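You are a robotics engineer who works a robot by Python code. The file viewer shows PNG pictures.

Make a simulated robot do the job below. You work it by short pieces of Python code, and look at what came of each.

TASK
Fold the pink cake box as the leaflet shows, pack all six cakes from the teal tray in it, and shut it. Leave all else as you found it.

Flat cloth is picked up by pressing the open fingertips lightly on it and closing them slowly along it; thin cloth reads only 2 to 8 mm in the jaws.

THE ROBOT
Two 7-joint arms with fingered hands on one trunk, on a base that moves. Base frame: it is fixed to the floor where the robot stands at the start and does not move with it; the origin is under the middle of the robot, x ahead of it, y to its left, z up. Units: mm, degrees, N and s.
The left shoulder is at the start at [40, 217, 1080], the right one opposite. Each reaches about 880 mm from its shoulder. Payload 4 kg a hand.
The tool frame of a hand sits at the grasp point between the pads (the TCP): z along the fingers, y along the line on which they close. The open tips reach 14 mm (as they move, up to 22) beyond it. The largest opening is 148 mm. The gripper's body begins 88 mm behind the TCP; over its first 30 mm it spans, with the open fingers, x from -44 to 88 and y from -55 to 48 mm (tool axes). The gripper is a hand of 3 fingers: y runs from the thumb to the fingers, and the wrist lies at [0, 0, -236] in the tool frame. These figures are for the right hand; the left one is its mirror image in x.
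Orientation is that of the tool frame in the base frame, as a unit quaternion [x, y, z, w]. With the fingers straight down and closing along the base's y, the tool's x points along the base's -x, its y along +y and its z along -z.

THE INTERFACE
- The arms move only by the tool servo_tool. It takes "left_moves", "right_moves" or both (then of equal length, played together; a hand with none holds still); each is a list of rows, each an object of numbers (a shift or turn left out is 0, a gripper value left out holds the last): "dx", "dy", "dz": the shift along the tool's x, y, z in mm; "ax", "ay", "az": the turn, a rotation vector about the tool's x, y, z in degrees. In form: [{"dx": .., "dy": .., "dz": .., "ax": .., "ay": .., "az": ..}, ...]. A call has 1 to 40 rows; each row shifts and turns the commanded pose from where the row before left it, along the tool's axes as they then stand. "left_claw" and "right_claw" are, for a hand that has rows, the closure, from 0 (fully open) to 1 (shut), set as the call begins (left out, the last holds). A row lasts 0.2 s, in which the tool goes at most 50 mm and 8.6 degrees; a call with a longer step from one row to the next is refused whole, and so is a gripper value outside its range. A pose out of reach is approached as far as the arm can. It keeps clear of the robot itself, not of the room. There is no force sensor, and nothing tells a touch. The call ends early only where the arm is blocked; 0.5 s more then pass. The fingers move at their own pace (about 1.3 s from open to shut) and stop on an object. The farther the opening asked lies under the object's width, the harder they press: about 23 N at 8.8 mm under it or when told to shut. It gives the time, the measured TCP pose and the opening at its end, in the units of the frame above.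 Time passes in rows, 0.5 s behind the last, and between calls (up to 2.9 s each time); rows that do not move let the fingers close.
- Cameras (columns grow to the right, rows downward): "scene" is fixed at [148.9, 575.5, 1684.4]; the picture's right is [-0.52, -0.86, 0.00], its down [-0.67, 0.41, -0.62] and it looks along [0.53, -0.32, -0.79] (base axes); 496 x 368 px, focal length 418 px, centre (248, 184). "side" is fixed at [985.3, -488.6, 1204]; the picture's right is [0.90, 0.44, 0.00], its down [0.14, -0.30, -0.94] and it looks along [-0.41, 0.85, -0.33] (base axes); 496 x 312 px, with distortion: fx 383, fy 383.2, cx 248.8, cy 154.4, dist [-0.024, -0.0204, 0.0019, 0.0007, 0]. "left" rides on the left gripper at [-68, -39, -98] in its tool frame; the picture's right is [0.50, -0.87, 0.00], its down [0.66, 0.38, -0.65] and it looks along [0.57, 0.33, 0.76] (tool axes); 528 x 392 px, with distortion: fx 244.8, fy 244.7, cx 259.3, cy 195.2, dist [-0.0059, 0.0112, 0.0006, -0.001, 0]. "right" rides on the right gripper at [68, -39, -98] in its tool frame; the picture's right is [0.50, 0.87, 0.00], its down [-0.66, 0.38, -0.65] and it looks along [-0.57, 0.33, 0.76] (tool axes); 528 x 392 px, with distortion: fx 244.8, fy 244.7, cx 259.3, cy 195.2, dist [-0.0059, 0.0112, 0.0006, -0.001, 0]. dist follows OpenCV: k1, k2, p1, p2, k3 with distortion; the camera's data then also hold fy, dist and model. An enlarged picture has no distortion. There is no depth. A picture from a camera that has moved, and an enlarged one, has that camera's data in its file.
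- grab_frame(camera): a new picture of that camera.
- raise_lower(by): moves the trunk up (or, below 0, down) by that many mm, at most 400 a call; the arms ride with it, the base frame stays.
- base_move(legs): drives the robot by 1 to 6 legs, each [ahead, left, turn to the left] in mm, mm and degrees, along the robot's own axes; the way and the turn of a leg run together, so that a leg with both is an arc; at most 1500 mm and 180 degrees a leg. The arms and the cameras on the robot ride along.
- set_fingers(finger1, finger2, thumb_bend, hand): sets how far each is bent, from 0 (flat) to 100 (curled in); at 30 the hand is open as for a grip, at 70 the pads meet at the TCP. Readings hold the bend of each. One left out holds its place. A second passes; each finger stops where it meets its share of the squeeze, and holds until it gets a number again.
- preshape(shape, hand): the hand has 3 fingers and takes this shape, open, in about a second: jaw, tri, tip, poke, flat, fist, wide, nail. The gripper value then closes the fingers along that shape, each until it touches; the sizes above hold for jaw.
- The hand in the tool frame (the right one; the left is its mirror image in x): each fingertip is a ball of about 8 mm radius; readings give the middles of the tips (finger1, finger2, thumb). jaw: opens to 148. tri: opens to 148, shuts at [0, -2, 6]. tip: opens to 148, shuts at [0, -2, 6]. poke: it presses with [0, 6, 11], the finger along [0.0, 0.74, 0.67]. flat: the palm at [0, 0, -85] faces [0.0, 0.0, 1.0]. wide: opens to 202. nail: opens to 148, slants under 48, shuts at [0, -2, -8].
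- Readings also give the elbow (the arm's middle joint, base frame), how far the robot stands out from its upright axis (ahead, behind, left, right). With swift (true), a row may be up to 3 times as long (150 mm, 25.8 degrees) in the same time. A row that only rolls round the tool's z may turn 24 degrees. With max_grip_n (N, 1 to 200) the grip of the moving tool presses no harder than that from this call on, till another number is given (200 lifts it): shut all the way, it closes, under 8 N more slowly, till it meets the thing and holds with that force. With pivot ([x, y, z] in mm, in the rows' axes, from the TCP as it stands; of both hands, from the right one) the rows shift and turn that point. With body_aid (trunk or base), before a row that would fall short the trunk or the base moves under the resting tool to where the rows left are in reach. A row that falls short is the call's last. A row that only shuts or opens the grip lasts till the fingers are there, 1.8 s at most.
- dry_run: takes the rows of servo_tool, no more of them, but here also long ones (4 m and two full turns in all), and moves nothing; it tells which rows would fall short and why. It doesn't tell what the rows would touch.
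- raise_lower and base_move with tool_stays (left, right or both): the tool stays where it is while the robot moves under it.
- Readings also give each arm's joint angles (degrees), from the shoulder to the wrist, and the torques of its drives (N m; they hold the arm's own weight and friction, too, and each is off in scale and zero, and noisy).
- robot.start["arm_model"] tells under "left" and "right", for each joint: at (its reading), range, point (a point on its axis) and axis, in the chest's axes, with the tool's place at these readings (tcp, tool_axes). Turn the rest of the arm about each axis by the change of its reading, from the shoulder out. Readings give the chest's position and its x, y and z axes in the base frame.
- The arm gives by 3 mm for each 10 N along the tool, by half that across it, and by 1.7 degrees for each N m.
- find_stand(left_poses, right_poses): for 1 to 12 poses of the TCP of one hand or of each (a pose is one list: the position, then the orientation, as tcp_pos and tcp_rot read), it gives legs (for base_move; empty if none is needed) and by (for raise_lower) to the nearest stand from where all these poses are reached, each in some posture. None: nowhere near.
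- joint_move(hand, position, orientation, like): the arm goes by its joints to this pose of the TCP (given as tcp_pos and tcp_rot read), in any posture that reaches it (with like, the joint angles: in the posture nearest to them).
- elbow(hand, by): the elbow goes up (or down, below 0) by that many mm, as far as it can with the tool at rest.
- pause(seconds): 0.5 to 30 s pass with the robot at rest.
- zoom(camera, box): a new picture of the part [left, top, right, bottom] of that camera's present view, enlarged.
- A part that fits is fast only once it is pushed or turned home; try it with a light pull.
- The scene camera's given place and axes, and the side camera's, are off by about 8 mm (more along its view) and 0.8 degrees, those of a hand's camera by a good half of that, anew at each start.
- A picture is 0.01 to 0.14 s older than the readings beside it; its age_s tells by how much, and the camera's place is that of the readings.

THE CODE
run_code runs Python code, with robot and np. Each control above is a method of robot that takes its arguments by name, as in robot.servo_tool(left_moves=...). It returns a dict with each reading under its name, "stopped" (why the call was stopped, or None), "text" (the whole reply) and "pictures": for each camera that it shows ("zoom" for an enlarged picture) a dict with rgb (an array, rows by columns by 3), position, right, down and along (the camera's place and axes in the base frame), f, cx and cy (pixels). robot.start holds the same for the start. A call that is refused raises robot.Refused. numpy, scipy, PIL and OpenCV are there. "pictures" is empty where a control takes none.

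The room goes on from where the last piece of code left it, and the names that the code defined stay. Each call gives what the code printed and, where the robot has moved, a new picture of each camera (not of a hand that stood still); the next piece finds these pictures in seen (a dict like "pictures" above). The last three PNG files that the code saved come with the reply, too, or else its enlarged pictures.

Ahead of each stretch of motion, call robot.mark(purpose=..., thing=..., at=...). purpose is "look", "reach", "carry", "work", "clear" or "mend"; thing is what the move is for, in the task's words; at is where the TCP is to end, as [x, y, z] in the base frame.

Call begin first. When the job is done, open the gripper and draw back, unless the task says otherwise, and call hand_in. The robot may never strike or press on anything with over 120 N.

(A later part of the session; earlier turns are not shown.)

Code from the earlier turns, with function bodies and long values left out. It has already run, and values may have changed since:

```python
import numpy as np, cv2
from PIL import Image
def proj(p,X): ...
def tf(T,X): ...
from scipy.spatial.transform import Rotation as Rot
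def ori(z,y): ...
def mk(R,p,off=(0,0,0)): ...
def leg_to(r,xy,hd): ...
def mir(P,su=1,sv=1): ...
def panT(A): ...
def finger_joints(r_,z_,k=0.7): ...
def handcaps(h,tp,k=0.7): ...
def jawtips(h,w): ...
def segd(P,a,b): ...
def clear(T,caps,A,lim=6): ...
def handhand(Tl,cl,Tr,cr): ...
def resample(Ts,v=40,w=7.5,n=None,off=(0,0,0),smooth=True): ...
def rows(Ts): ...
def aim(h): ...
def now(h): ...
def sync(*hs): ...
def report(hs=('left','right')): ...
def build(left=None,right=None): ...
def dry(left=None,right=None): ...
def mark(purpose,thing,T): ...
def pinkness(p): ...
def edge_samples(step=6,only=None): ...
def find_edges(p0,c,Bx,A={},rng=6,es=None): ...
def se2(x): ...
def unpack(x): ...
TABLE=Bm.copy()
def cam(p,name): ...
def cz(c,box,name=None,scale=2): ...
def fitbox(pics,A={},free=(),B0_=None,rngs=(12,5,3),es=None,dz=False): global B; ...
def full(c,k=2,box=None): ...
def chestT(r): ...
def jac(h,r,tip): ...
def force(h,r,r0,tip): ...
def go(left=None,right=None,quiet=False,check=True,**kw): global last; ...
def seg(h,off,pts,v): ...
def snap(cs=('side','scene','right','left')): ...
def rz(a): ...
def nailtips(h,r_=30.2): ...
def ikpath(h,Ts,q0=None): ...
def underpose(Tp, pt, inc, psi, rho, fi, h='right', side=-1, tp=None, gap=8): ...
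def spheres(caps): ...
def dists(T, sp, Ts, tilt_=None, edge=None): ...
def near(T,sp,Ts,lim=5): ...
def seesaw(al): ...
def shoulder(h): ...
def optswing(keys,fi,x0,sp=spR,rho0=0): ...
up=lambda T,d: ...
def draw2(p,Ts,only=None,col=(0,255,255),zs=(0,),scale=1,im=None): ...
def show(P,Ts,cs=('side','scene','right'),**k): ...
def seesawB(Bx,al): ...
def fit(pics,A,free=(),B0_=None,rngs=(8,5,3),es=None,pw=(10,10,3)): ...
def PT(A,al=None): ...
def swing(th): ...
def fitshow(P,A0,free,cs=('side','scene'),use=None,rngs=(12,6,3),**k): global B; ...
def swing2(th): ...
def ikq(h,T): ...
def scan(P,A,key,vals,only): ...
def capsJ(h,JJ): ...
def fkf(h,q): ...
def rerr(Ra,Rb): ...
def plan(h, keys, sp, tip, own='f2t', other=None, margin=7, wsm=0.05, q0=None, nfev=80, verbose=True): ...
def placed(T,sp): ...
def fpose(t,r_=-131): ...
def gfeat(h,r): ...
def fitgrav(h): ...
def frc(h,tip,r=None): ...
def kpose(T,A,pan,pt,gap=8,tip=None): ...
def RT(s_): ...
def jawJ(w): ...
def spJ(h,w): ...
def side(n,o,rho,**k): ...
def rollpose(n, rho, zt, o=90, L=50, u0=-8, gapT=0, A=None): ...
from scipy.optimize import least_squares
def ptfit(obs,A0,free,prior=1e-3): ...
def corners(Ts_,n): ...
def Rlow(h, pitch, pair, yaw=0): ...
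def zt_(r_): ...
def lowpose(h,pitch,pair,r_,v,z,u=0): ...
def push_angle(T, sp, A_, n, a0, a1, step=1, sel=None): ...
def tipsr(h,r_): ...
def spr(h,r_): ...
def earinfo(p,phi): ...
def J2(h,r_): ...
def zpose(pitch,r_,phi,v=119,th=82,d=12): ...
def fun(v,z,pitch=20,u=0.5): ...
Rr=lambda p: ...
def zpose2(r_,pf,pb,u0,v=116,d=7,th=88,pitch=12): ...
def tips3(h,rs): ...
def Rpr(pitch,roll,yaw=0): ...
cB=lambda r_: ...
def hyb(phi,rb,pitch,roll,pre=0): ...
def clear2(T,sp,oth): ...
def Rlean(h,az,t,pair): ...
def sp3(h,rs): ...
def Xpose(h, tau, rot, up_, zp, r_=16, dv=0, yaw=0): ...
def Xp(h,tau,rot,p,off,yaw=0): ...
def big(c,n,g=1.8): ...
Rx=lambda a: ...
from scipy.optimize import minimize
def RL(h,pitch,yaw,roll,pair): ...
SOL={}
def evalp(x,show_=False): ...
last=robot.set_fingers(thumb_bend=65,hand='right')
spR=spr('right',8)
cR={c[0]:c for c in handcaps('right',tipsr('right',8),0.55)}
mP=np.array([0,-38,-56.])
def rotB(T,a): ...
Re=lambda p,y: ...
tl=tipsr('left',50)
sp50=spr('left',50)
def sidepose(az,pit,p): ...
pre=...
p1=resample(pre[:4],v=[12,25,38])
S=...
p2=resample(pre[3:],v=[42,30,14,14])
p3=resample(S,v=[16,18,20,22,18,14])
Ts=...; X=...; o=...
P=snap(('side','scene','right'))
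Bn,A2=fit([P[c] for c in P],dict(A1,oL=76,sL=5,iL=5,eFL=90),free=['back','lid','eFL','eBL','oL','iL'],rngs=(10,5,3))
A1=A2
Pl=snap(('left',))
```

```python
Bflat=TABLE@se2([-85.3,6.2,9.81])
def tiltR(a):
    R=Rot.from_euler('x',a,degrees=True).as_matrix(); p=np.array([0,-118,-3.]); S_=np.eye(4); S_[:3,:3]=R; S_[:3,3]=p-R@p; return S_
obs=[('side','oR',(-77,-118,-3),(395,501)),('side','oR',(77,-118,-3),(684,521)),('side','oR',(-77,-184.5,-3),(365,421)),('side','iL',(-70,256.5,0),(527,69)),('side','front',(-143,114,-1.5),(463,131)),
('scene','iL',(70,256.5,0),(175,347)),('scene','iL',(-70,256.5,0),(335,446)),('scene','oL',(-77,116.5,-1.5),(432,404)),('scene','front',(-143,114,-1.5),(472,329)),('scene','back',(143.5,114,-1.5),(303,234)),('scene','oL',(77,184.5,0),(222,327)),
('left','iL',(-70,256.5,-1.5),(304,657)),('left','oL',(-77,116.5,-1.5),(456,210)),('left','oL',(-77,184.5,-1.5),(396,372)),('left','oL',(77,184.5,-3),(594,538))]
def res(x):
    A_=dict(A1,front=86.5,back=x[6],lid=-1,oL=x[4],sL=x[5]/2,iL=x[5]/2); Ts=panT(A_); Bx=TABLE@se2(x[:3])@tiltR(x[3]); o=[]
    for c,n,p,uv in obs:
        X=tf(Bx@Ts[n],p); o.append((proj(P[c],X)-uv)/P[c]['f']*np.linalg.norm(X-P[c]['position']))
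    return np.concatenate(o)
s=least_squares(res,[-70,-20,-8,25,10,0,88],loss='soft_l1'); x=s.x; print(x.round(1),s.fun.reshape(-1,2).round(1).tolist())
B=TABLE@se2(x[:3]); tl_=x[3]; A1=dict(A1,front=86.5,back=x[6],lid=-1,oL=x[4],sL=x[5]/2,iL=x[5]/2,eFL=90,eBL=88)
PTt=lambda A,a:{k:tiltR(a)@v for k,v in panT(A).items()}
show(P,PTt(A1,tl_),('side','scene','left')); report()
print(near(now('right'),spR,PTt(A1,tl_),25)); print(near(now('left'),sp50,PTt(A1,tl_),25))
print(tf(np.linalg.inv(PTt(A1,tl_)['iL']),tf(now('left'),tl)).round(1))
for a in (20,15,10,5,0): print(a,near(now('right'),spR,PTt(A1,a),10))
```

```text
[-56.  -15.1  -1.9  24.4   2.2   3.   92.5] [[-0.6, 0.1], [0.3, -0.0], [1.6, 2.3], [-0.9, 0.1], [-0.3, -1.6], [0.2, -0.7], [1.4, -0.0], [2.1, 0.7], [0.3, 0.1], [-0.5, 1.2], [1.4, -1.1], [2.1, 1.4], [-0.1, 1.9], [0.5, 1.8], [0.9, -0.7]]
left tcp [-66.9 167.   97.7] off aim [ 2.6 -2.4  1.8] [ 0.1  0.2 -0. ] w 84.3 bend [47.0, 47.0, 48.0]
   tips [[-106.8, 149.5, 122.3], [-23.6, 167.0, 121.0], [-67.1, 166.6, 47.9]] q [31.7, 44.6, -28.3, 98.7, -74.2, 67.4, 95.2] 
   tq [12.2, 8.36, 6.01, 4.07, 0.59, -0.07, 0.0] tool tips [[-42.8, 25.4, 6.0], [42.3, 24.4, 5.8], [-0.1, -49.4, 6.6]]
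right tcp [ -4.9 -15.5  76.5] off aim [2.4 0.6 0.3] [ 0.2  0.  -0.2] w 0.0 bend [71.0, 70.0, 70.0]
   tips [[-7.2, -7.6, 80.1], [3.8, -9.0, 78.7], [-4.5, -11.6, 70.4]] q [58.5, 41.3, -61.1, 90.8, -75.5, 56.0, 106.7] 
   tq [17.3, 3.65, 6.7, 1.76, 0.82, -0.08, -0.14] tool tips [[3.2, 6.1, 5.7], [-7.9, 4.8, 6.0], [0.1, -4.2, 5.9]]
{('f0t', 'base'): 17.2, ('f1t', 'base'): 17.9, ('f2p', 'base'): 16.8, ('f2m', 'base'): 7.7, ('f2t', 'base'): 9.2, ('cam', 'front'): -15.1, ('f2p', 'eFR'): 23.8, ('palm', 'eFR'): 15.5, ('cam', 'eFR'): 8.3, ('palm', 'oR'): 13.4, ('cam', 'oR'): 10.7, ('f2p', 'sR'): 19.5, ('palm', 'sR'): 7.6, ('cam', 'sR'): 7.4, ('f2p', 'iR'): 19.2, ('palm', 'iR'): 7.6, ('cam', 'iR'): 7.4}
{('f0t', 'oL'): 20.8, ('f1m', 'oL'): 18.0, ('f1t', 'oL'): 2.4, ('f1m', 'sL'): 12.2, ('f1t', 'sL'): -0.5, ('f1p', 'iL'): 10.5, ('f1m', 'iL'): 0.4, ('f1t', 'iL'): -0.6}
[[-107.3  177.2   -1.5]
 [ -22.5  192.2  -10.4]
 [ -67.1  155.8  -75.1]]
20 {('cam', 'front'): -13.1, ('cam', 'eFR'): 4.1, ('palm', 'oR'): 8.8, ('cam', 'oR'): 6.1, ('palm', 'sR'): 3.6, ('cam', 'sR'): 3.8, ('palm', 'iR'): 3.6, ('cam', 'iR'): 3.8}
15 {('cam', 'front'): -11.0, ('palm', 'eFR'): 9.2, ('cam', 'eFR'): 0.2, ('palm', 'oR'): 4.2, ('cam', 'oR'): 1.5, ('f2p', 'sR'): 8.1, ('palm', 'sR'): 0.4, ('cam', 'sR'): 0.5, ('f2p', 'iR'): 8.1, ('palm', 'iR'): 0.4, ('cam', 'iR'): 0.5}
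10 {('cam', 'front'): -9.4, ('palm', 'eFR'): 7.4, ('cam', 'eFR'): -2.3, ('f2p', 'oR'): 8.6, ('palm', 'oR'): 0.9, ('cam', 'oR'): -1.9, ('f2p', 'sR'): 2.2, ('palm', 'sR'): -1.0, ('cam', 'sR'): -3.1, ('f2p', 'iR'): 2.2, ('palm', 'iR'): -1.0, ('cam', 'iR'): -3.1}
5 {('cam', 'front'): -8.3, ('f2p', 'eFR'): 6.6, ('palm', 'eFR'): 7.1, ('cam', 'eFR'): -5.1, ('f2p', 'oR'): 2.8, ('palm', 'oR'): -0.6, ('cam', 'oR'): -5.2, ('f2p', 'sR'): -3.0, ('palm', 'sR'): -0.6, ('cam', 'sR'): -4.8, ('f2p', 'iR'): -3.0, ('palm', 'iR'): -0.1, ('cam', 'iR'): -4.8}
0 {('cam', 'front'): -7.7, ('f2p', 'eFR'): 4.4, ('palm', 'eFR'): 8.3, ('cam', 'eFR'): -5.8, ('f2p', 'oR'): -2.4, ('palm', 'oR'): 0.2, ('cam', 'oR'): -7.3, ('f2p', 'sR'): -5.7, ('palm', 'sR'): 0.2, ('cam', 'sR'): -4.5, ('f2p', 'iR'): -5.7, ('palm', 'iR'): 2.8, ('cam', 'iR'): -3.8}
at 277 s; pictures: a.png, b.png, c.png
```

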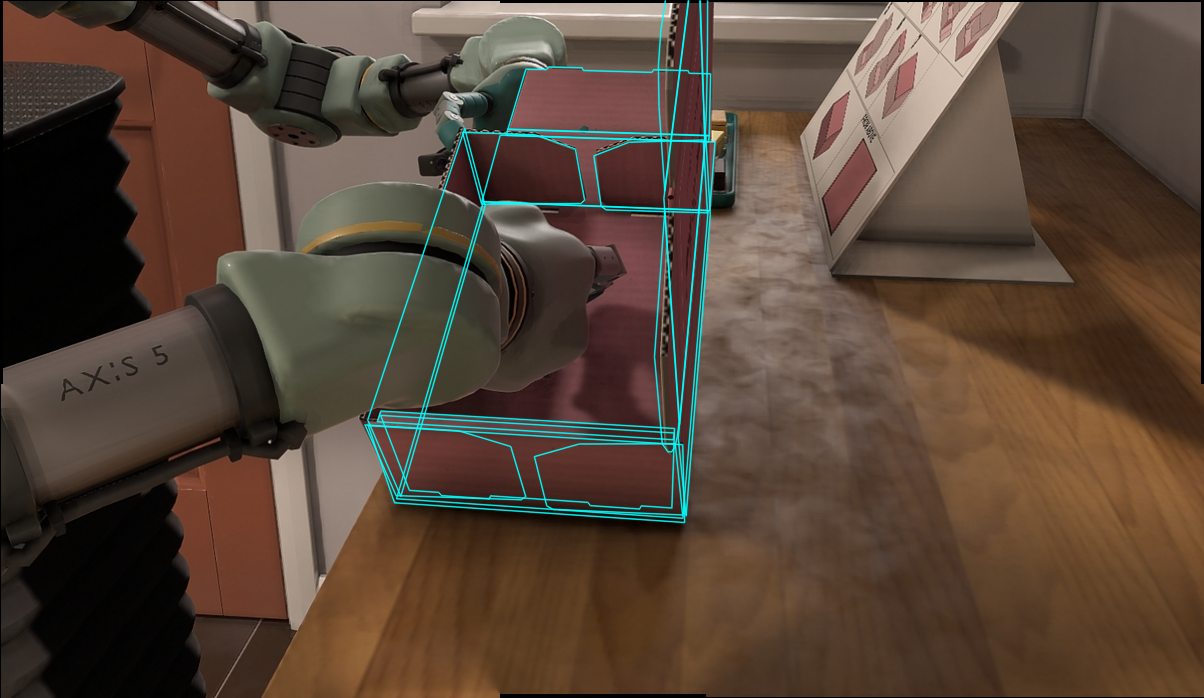

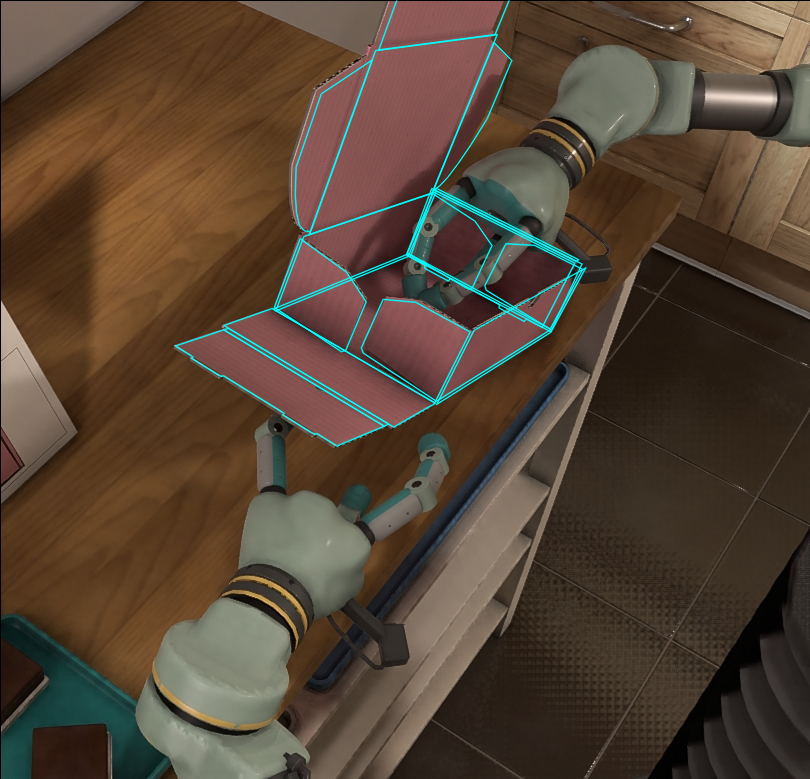

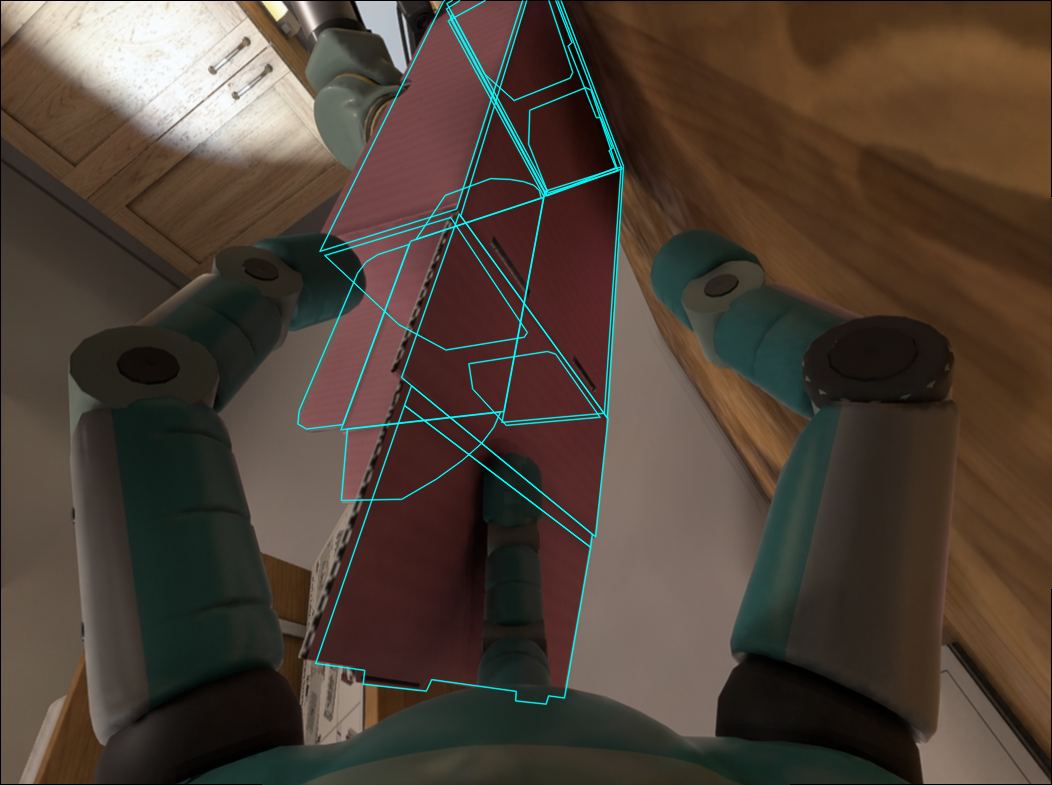

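```python
tR=np.array([0,-2,6.]); R0=aim('right')
def floorpose(a,pitch,gap,p=(14,12),yaw=-4):
    R=RL('right',pitch,yaw,0,(2,)); Tq=tiltR(a); n=Tq[:3,2]
    tp_=np.array(last['right_fingertips']); i=np.argmin((R@tp_.T).T@n)
    return mk(R,tf(Tq,[p[0],p[1],7.5+gap]),tp_[i])
K=[R0,floorpose(24.4,40,12,(8,8)),floorpose(24.4,52,4)]+[floorpose(a,pp,0) for a,pp in ((22,55),(16,59),(10,62),(5,64),(0,65))]+[floorpose(0,65,-9)]
tl_s=[24.4,24.4,24.4,22,16,10,5,0,0]
for T,a in zip(K,tl_s): print(a,T[:3,3].round(0),near(T,spR,PTt(A1,a),6))
print(ikpath('right',K))
path=resample(K,v=[14,10,8,9,9,8,6,5],w=6)
mark('mend','floor of the cake box',K[-1])
go(right=path); print(frc('right',tR),frc('left',tl[1]))
P=snap(('side','scene','right'))
A1=fitshow(P,dict(A1,oL=60,back=90),['back','lid','eFL','eBL','oL','iL'],cs=('side','scene','right'),rngs=(14,7,3))
```

```text
24.4 [ -7. -16.  76.] {('cam', 'front'): -13.3}
24.4 [  8. -14.  77.] {}
24.4 [14. -6. 71.] {('f0t', 'base'): 5.1, ('f1t', 'base'): 5.5, ('f2t', 'base'): 2.5}
22 [14. -1. 63.] {('f0t', 'base'): 1.1, ('f1t', 'base'): 1.4, ('f2t', 'base'): -1.5}
16 [14.  5. 50.] {('f0t', 'base'): 1.4, ('f1t', 'base'): 1.7, ('f2t', 'base'): -1.6}
10 [14.  9. 37.] {('f0t', 'base'): 1.9, ('f1t', 'base'): 2.0, ('f2m', 'base'): 5.4, ('f2t', 'base'): -1.8}
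5 [14. 12. 26.] {('f0t', 'base'): 2.3, ('f1t', 'base'): 2.4, ('f2m', 'base'): 4.2, ('f2t', 'base'): -2.0}
0 [14. 13. 15.] {('f0t', 'base'): 2.9, ('f1t', 'base'): 2.9, ('f2m', 'base'): 2.7, ('f2t', 'base'): -2.2, ('f0t', 'table'): 5.9, ('f1t', 'table'): 5.9, ('f2m', 'table'): 5.7, ('f2t', 'table'): 0.8}
0 [14. 13.  6.] {('f0t', 'base'): -6.1, ('f1t', 'base'): -6.1, ('f2m', 'base'): -6.3, ('f2t', 'base'): -9.2, ('cam', 'front'): 5.0, ('f0t', 'table'): -3.1, ('f1t', 'table'): -3.1, ('f2m', 'table'): -3.3, ('f2t', 'table'): -8.2}
[[  59.   41.  -61.   90.  -75.   57.  106.    0.]
 [  73.   37.  -73.   86.  -89.   67.  116.    0.]
 [  81.   32.  -80.   84.  -96.   74.  121.    0.]
 [  82.   31.  -82.   83.  -98.   75.  123.    0.]
 [  83.   28.  -85.   82. -101.   76.  125.    0.]
 [  84.   26.  -87.   81. -103.   77.  126.    0.]
 [  84.   25.  -88.   80. -104.   77.  126.    0.]
 [  83.   24.  -89.   79. -105.   77.  127.    0.]
 [  82.   24.  -89.   79. -105.   76.  126.    0.]]
t 280.1
right tcp [15.7 14.6 11.5] off aim [1.5 1.3 5.9] [ 0.5 -0.1 -0.1] w 0.0 bend [71.0, 70.0, 70.0]
   tips [[13.0, 24.1, 9.0], [24.1, 20.9, 8.2], [15.7, 15.3, 5.6]] q [83.1, 24.1, -89.3, 79.3, -104.2, 76.0, 126.7] 
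   tq [14.26, -0.57, 2.97, -1.18, -0.34, -0.21, -0.12] tool tips [[3.4, 7.3, 6.3], [-7.9, 4.8, 6.0], [0.1, -1.9, 5.7]]
[-3.5 -3.1 12.7] [-0.2  1.3 -0.4]
box on table [-55.  -14.9] -2.27 [(49, 0.4), (100, 0.51), (19, 0.81)] {'back': 90.0, 'lid': -0.0, 'front': 86.5, 'eFR': 90, 'eBR': 90, 'eFL': 99.2, 'eBL': 86.3, 'oR': 90, 'sR': 90, 'iR': 90, 'oL': 67.5, 'sL': np.float64(1.5022962307949068), 'iL': np.float64(11.8)}
at 280 s; pictures: scene, right, side, a.png, b.png, c.png
```

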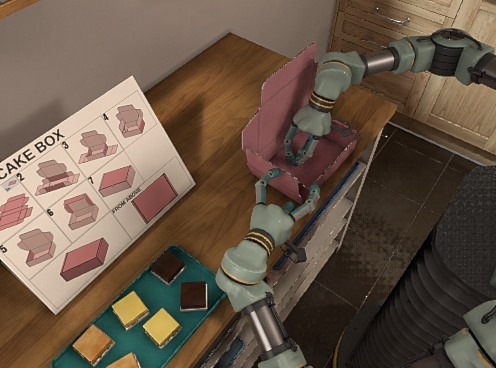

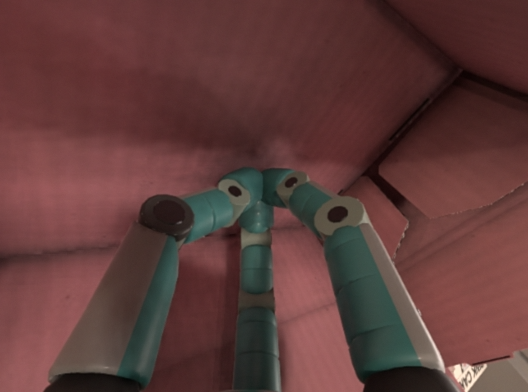

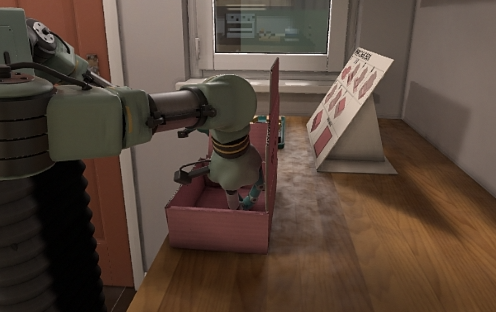

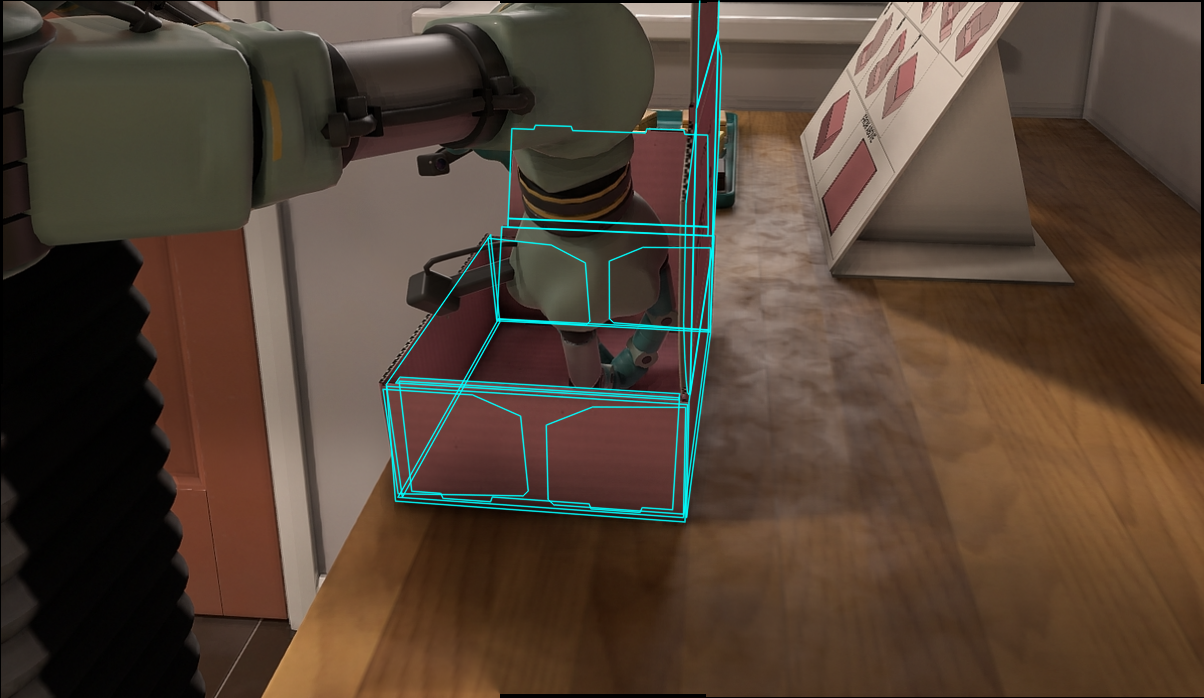

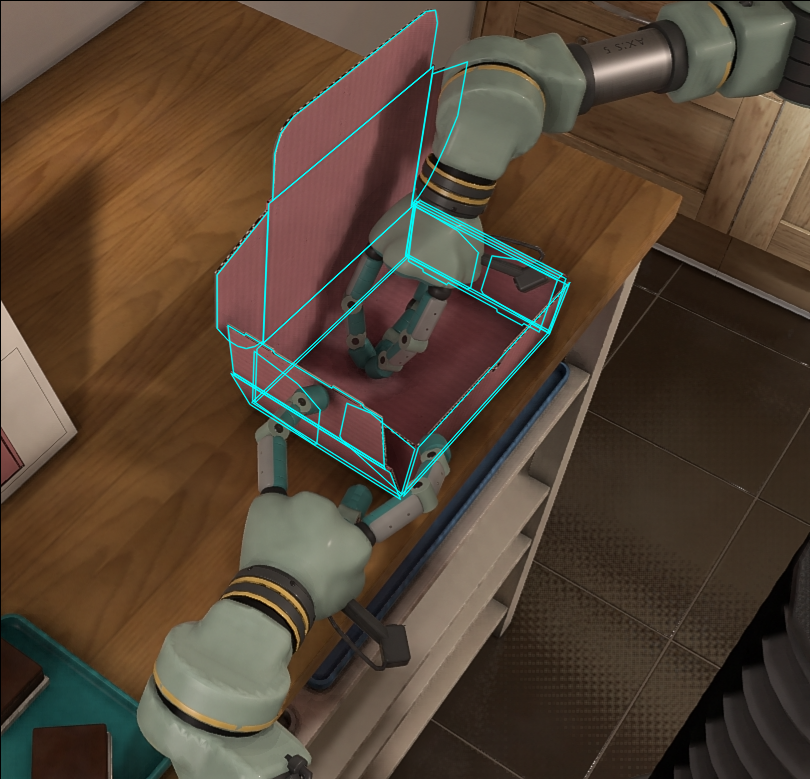

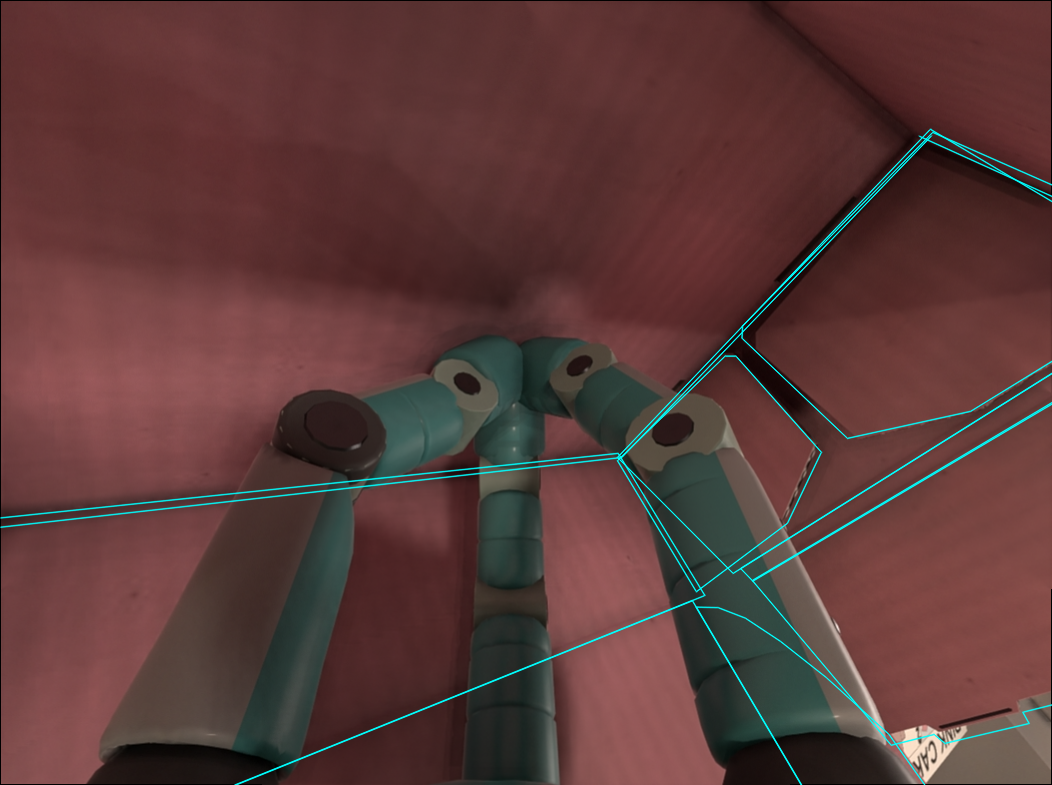

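```python
A1.update(sL=4.,iL=9.)
Afin=dict(A1,oL=90,sL=66,iL=114,eFL=90,eBL=90); TsF=PT(Afin)
TsN2={k:TsF[k] for k in('front','back','base','oR','sR')}; TsL={k:TsF[k] for k in('lid','dL')}; TsW={k:TsF[k] for k in('oL','sL','iL')}; TsN={**TsN2,**TsL}
sp12=spr('left',12); pvL=np.array([0,-3,6.])
def pinchL(u0,z0,tau,rot,lean):
    R=Rx(-lean)@Rot.from_euler('y',-tau,degrees=True).as_matrix()@rz(rot)@ori([0,0,-1],[0,-1,0]); return mk(R,[u0,113.3,z0],pvL)
mR2=cR['f2m'][1]*0.25+cR['f2m'][2]*0.75
def evalq(x,show_=False):
    u0,tau,rot,lean,pitch,yaw,roll,uc=x
    Tl=pinchL(u0,28,tau,rot,lean); R=RL('right',pitch,-yaw,roll,(2,)); T=mk(R,[uc,111,80],mR2)
    c1=dists(T,spR,TsN2)[1].min(); X=tf(T,spR[0]); cl_=(74-(X[:,0]+spR[1]))[X[:,2]>60].min(); c2=clear2(T,spR,placed(Tl,sp12))
    c3=dists(Tl,sp12,TsN)[1].min(); c4=dists(Tl,sp12,TsW)[1][:-1][:,~np.isin(sp12[2],['f0t','f1t','f2t'])].min()
    if show_: print(np.round(x),'walls %.1f lid %.1f hands %s left-box %.1f left-wall %.1f'%(c1,cl_,c2,c3,c4),ikpath('left',[Tl])[0],ikpath('right',[T])[0]); return Tl,T
    h_=lambda c,m:max(0,m-c)**2
    return h_(c1,6)+0.15*h_(cl_,3)+h_(c2[0],8)+h_(c3,0)+h_(c4,0)+0.3*(pitch-25)**2+0.05*lean**2+0.03*rot**2+0.01*roll**2+0.005*yaw**2
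for x0 in ([-20,8,5,5,24,18,0,48],[20,0,0,5,24,10,0,-45]):
    s=minimize(evalq,np.array(x0,float),method='Nelder-Mead',options=dict(maxfev=700,initial_simplex=np.array(x0,float)+np.r_[np.zeros((1,8)),np.eye(8)*6]))
    print(round(s.fun,1)); SOL[x0[0]]=evalq(s.x,True)
oth=placed(now('right'),spR)
for rho,zt,g,L_ in [(26,48,4,50),(45,48,3,50),(68,46,2,50),(90,38,1,50),(105,28,2,50),(128,30,1,46),(150,30,1,42),(166,29,1,40)]:
    T,w=rollpose('L',rho,zt,gapT=g,L=L_); sp_=spr('left',w/2+8)
    print(rho,T[:3,3].round(0),round(w),T[:3,2].round(2),near(T,sp_,PT(side('L',90,rho,front=86.5,back=90,eFL=95)),1),clear2(T,sp_,oth),ikpath('left',[T])[0])
```

```text
13.2
[ 0. 37.  5.  1. 25.  5. -1. 36.] walls 31.1 lid -4.8 hands (7.4, 'f0p') left-box -1.5 left-wall -0.7 [  87.    26.   -99.   112.  -162.    94.   158.     0.1] [ 67.  18. -65.  73. -88.  57. 115.   0.]
3.7
[ 29.  -1.  -4.   3.  26.  15.  -6. -63.] walls 5.6 lid 98.0 hands (7.8, 'f1p') left-box -0.7 left-wall -0.5 [  88.   14.  -89.   65. -123.  106.  101.    0.] [  59.   26.  -64.  108. -127.   51.  160.    0.]
26 [ -8. 117.  99.] 90 [ 0.   -0.93 -0.36] {('f0t', 'iL'): -0.0, ('f1t', 'iL'): -0.0} (90.4, 'f1t') [ 57.  34. -46.  76. -86.  86.  88.   0.]
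45 [ -8. 105.  96.] 90 [ 0.   -0.84 -0.55] {('f0t', 'iL'): -0.0, ('f1t', 'iL'): -0.0} (72.6, 'f1t') [ 63.  33. -53.  80. -95.  87.  97.   0.]
68 [-8. 93. 86.] 89 [ 0.   -0.68 -0.74] {('f0t', 'iL'): -0.0, ('f1t', 'iL'): -0.0} (52.5, 'f1t') [  70.   31.  -60.   82. -106.   91.  105.    0.]
90 [-8. 87. 71.] 88 [ 0.   -0.55 -0.84] {('f0t', 'iL'): -0.0, ('f1t', 'iL'): -0.0} (37.4, 'f1t') [  74.   28.  -66.   82. -112.   95.  109.    0.]
105 [-8. 86. 59.] 88 [ 0.   -0.5  -0.87] {('f0t', 'iL'): -0.0, ('f1t', 'iL'): -0.0} (31.1, 'f1t') [  75.   27.  -69.   82. -115.   95.  110.    0.]
128 [-8. 90. 48.] 66 [ 0.   -0.3  -0.95] {('f2t', 'oL'): 1.0, ('f0t', 'iL'): -0.0, ('f1t', 'iL'): -0.0} (35.8, 'f1m') [  81.   23.  -77.   81. -121.  101.  113.    0.]
150 [-8. 97. 40.] 46 [ 0.   -0.14 -0.99] {('f2t', 'oL'): 1.0, ('f0t', 'iL'): -0.0, ('f1t', 'iL'): -0.0} (42.5, 'f1m') [  85.   20.  -84.   79. -124.  105.  113.    0.]
166 [ -8. 103.  36.] 32 [ 0.   -0.05 -1.  ] {('f2t', 'oL'): 1.0, ('f0t', 'iL'): -0.0, ('f1t', 'iL'): -0.0} (49.4, 'f1m') [  87.   18.  -88.   78. -126.  107.  114.    0.]
at 280 s; pictures: none, as the robot has not moved
```

```python
L0=aim('left'); print(tf(L0,tl).round(0))
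K=[L0,sidepose(-4,-6,[-18,166,118]),sidepose(-4,-6,[16,161,118]),sidepose(-2,-7,[33,150,119]),sidepose(0,-10,[35,135,121])]
RP=[rollpose('L',rho,zt,gapT=g)[0] for rho,zt,g in [(26,48,5),(45,48,3),(68,46,2)]]
p=resample(K+RP,v=[10,18,14,14,12,10,10],w=5)
for T in p[:9]: print(T[:3,3].round(0),tf(np.linalg.inv(PT(A1)['iL']),tf(T,tl)).round(0).tolist())
mark('work','left inner wall of the cake box',RP[-1])
go(left=p,left_claw=0.41); print(frc('right',tR),frc('left',[0,0,6]))
P=snap(('side','scene','right','left'))
A1=fitshow(P,dict(A1,oL=89,sL=30,iL=38,eFL=98,eBL=90),['back','lid','eFL','eBL','oL','iL','sL'],cs=('side','right','left'),rngs=(14,7,3))
```

```text
[[-112.  151.  120.]
 [ -27.  169.  120.]
 [ -71.  169.   46.]]
[-71. 169.  96.] [[-112.0, 244.0, 1.0], [-27.0, 247.0, -17.0], [-71.0, 173.0, -29.0]]
[-70. 173.  95.] [[-112.0, 244.0, -7.0], [-26.0, 246.0, -18.0], [-70.0, 173.0, -34.0]]
[-67. 176.  94.] [[-110.0, 245.0, -14.0], [-24.0, 245.0, -18.0], [-67.0, 173.0, -36.0]]
[-63. 177.  94.] [[-106.0, 245.0, -19.0], [-20.0, 245.0, -16.0], [-63.0, 173.0, -37.0]]
[-53. 177.  94.] [[-97.0, 245.0, -20.0], [-10.0, 244.0, -14.0], [-53.0, 172.0, -37.0]]
[-33. 174.  94.] [[-77.0, 245.0, -17.0], [10.0, 244.0, -11.0], [-33.0, 172.0, -34.0]]
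[-18. 169.  94.] [[-62.0, 244.0, -11.0], [24.0, 243.0, -6.0], [-18.0, 171.0, -29.0]]
[-10. 160.  95.] [[-53.0, 243.0, -1.0], [33.0, 243.0, 2.0], [-10.0, 171.0, -21.0]]
[ -8. 147.  97.] [[-52.0, 242.0, 15.0], [35.0, 242.0, 15.0], [-8.0, 172.0, -9.0]]
t 283.9
left tcp [-6.4 92.5 85.4] off aim [ 1.6 -0.9 -0.6] [-0.1  0.2  0.3] w 86.7 bend [47.0, 46.0, 47.0]
   tips [[-49.9, 69.3, 98.4], [37.1, 69.4, 99.4], [-6.5, 126.1, 46.9]] q [71.4, 31.5, -61.9, 83.0, -104.1, 89.9, 106.6] 
   tq [17.24, 0.35, 5.79, 2.53, 0.37, 0.16, 0.02] tool tips [[-43.7, 25.6, 6.2], [43.3, 26.8, 5.5], [0.2, -50.8, 5.5]]
[-1.8 -1.8 12.3] [1.3 2.1 1.1]
box on table [-55.2 -15.7] -2.21 [(49, 0.4), (51, 0.53), (26, 0.4), (9, 0.45)] {'back': 90.1, 'lid': -0.2, 'front': 86.5, 'eFR': 90, 'eBR': 90, 'eFL': 92.4, 'eBL': 88.0, 'oR': 90, 'sR': 90, 'iR': 90, 'oL': 98.1, 'sL': 28.5, 'iL': 33.5}
at 284 s; pictures: scene, left, side, a.png, b.png, c.png
```

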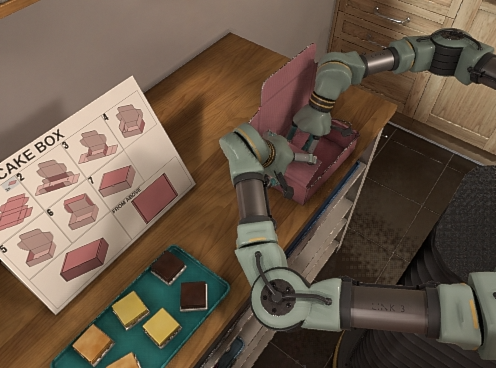

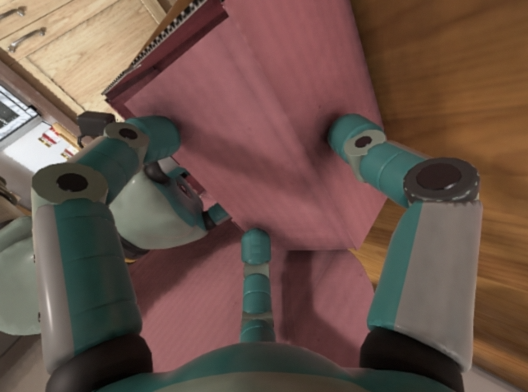

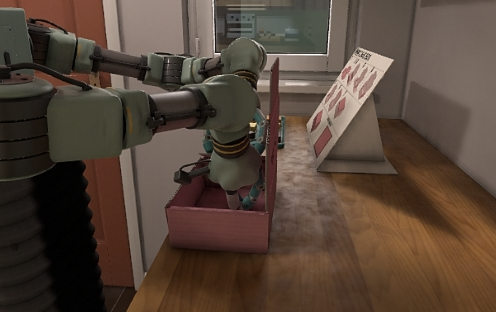

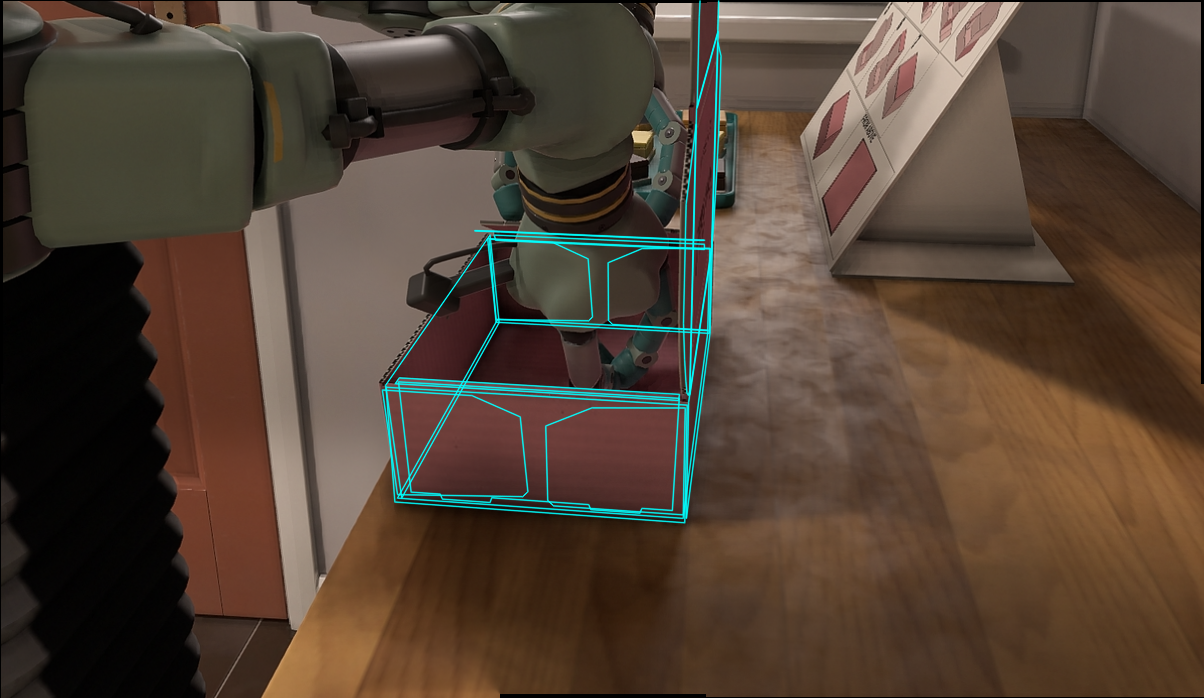

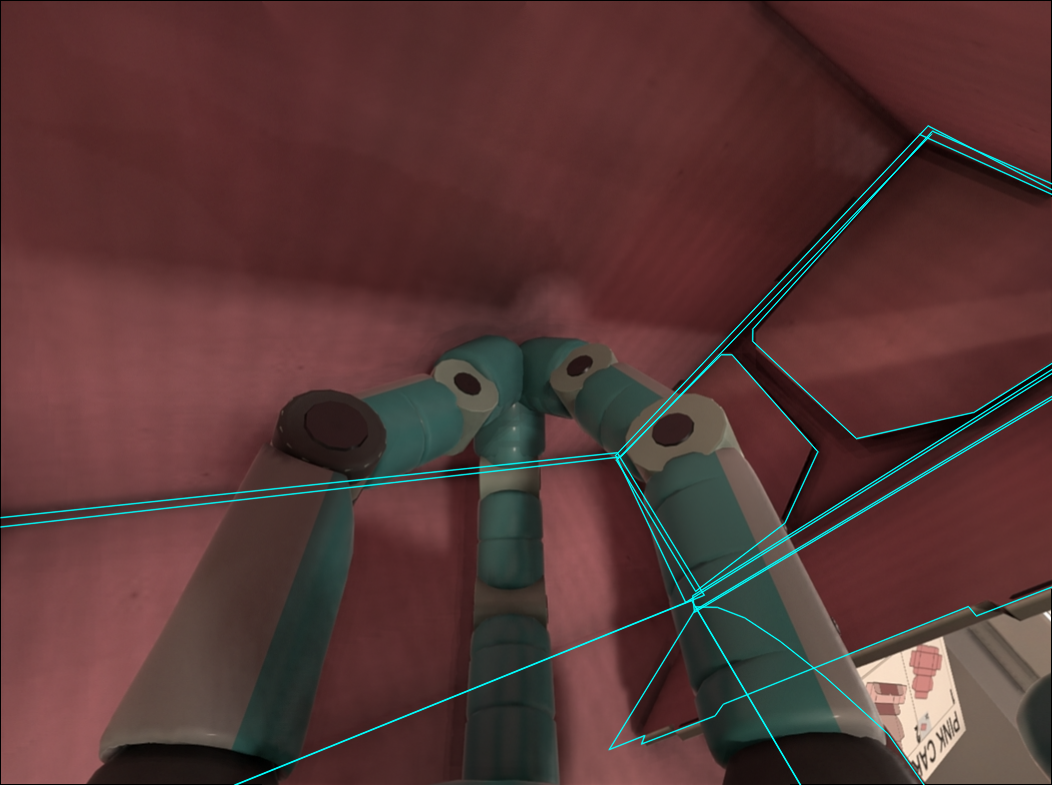

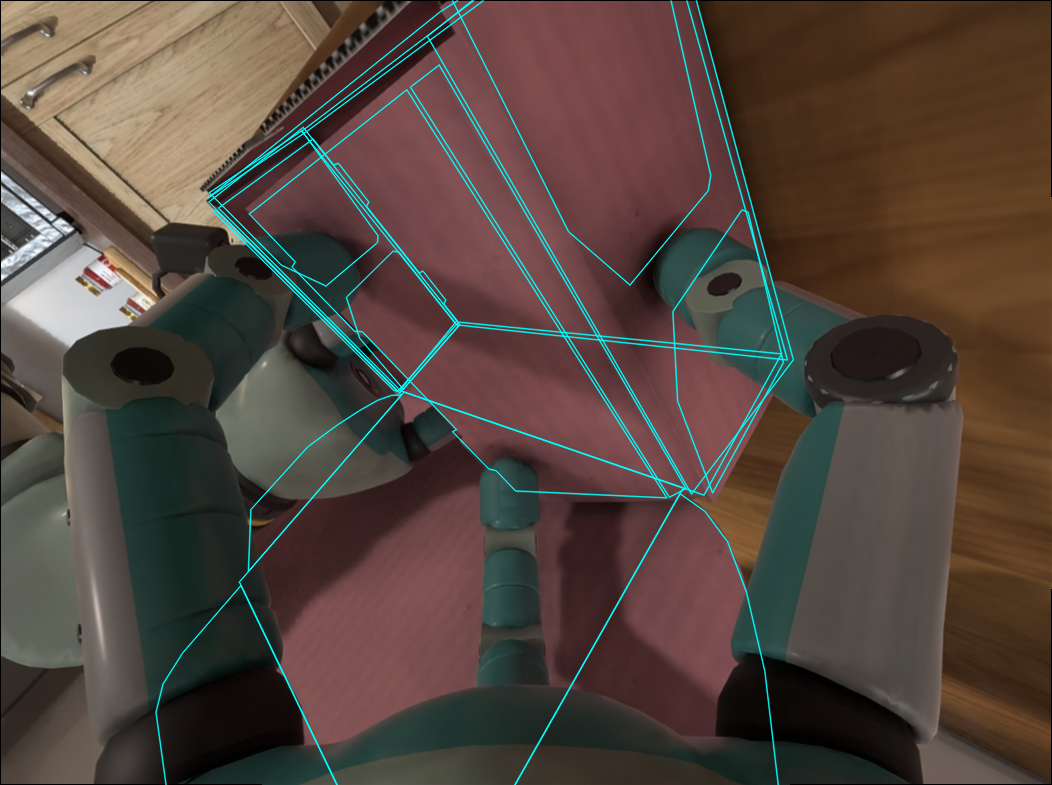

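```python
A1.update(oL=90)
RP2=[rollpose('L',rho,zt,gapT=g)[0] for rho,zt,g in [(90,38,1),(105,28,2)]]
mark('work','left inner wall of the cake box',rollpose('L',166,29,gapT=1,L=40,u0=18)[0])
go(left=resample([aim('left')]+RP2,v=10,w=5),quiet=True)
for rho,zt,L_,u0 in [(128,30,46,-2),(150,30,42,8)]:
    T,w=rollpose('L',rho,zt,gapT=1,L=L_,u0=u0)
    go(left=resample([aim('left'),T],n=2),left_claw=round(1-w/148,3))
print(frc('right',tR),frc('left',[0,0,6]))
Pr=snap(('right','left')); Image.fromarray(Pr['right']['rgb']).save('a.png'); Image.fromarray(Pr['left']['rgb']).save('b.png'); c=cz('side',[150,130,290,260],'c.png')
```

```text
t 286.2
left tcp [-1.9 87.9 48.5] off aim [ 0.1 -2.   0.5] [ 0.1  0.1 -0.1] w 63.5 bend [55.0, 55.0, 52.0]
   tips [[-32.9, 68.6, 49.2], [28.7, 67.3, 49.3], [-1.6, 124.9, 31.5]] q [82.4, 22.9, -78.8, 80.2, -118.6, 99.5, 113.1] 
   tq [18.46, -0.88, 6.38, 0.4, -0.09, -0.08, 0.02] tool tips [[-30.9, 18.6, 5.2], [30.7, 19.8, 5.4], [0.3, -40.4, 5.1]]
t 287.5
left tcp [ 7.6 97.6 41.4] off aim [-0.4  0.4  1.1] [0.1 0.1 0.1] w 37.2 bend [67.0, 67.0, 59.0]
   tips [[-6.5, 87.7, 40.4], [20.6, 87.0, 41.2], [7.9, 123.1, 32.7]] q [86.4, 18.7, -85.5, 75.7, -122.1, 103.9, 111.8] 
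   tq [19.23, -1.92, 7.02, -0.39, -0.25, -0.89, -0.19] tool tips [[-14.1, 9.6, 2.4], [13.0, 10.5, 1.7], [0.3, -26.5, 5.1]]
[ 2.2 -3.3 12.8] [-3.7  3.9  1.9]
at 288 s; pictures: scene, left, side, a.png, b.png, c.png
```

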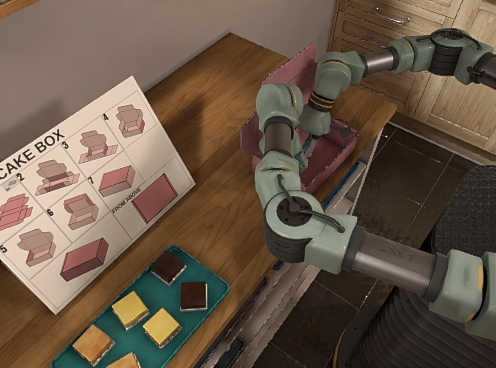

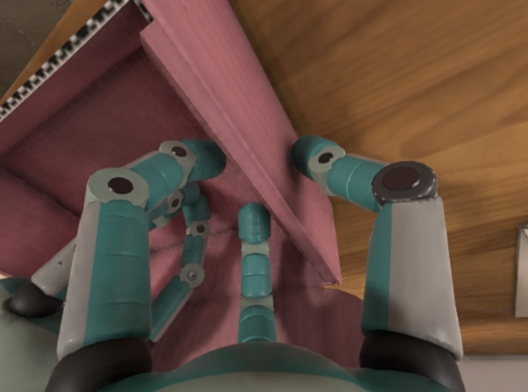

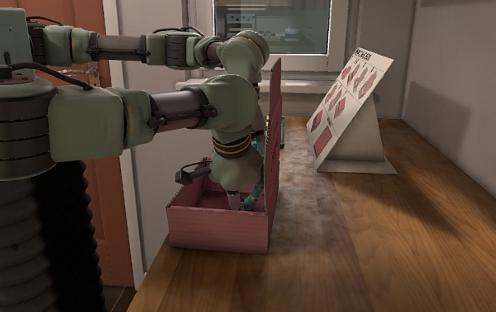

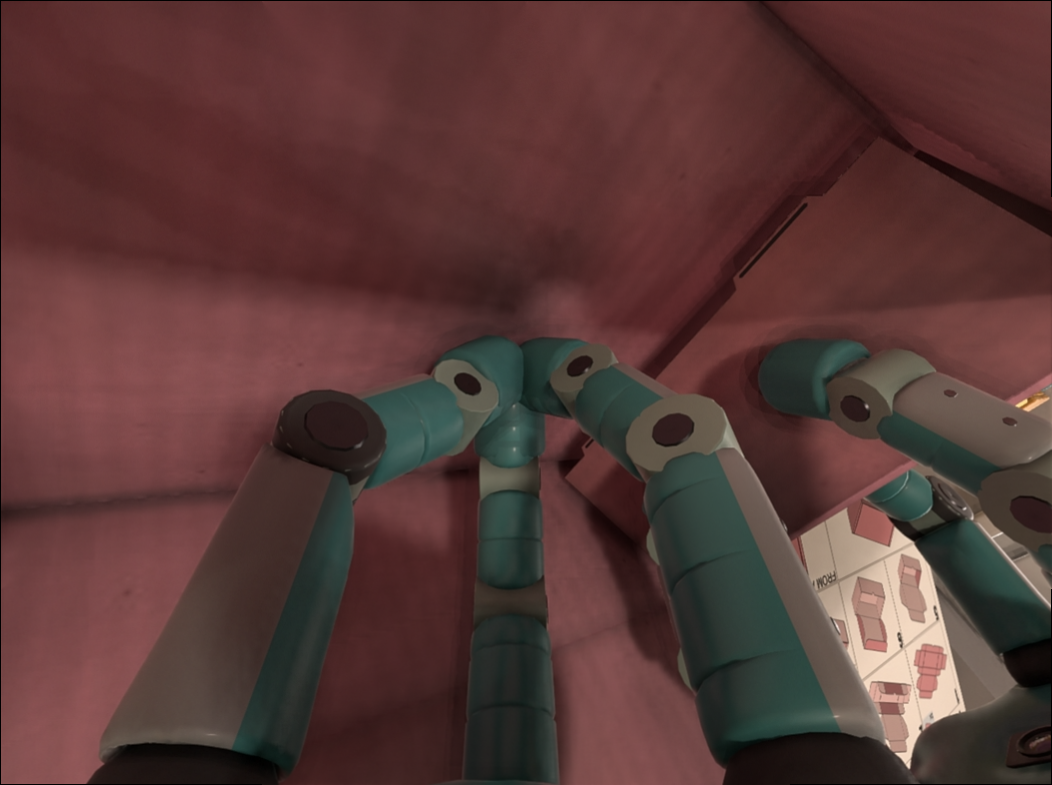

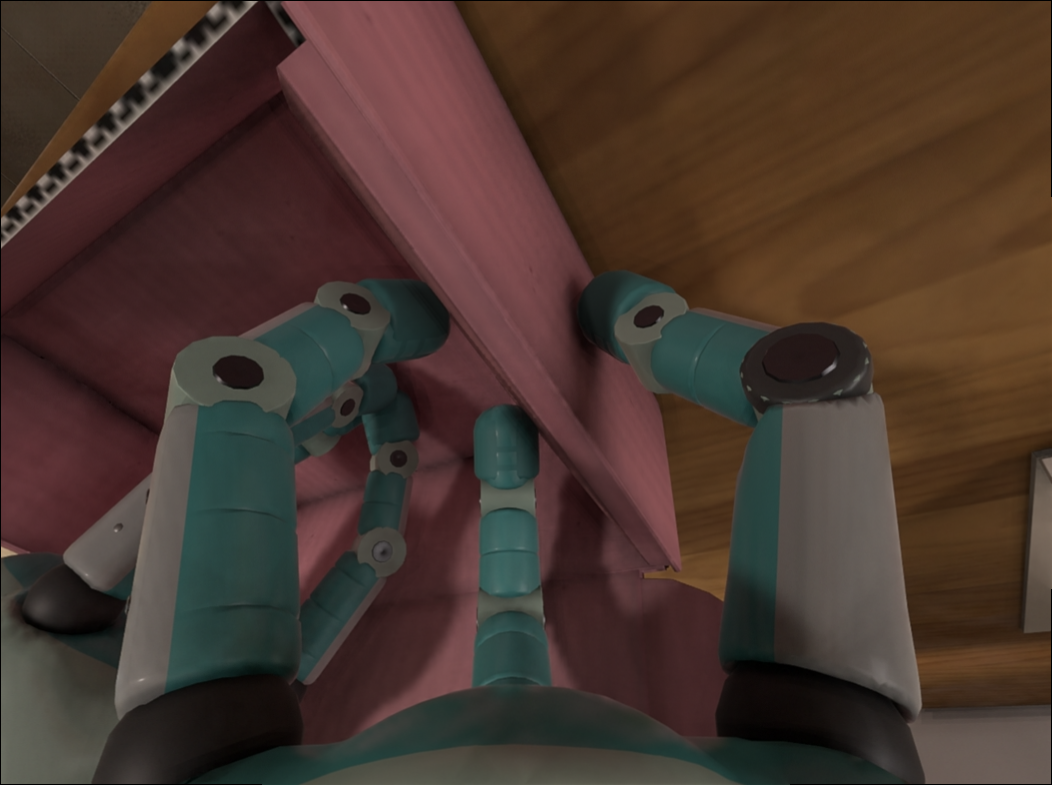

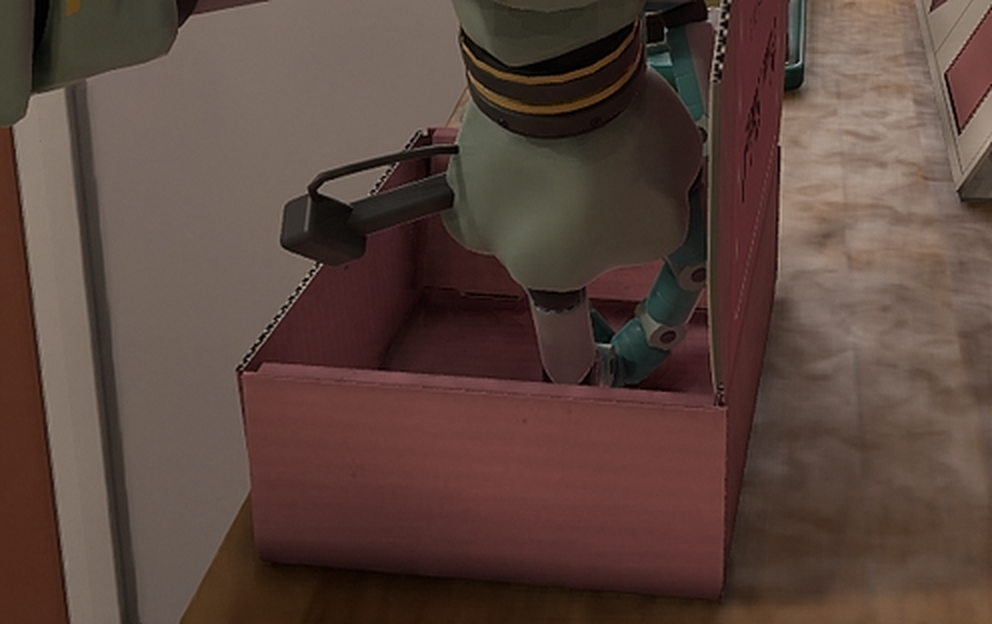

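```python
T,w=rollpose('L',168,29,gapT=1,L=40,u0=17)
Tpin=pinchL(25,29,-1,-3,2)
mark('work','left inner wall of the cake box',Tpin)
go(left=resample([aim('left'),T],n=2),left_claw=round(1-w/148,3),quiet=True)
go(left=resample([aim('left'),Tpin],n=2),left_claw=1.0,max_grip_n=10)
print(frc('right',tR),frc('left',[0,0,6]))
Pr=snap(('left',)); Image.fromarray(Pr['left']['rgb']).save('b.png'); c=cz('side',[150,130,290,260],'c.png'); c=cz('right',[330,40,500,210],'a.png')
```

```text
t 290.1
left tcp [ 23.3 106.2  38.9] off aim [-1.7 -4.4  3.8] [-0.2  0.5  0.2] w 28.6 bend [68.0, 69.0, 62.0]
   tips [[12.0, 94.5, 36.9], [31.3, 93.8, 37.1], [24.5, 127.3, 32.9]] q [89.2, 14.1, -90.5, 67.0, -122.1, 106.9, 103.6] 
   tq [16.99, 2.9, 3.69, -2.32, -1.83, -0.91, -0.1] tool tips [[-10.6, 12.1, 2.7], [8.7, 11.9, 2.1], [0.3, -21.4, 5.2]]
[ 3.1  1.4 10.6] [-5.9 -3.5  8.1]
at 290 s; pictures: scene, left, side, b.png, c.png, a.png
```

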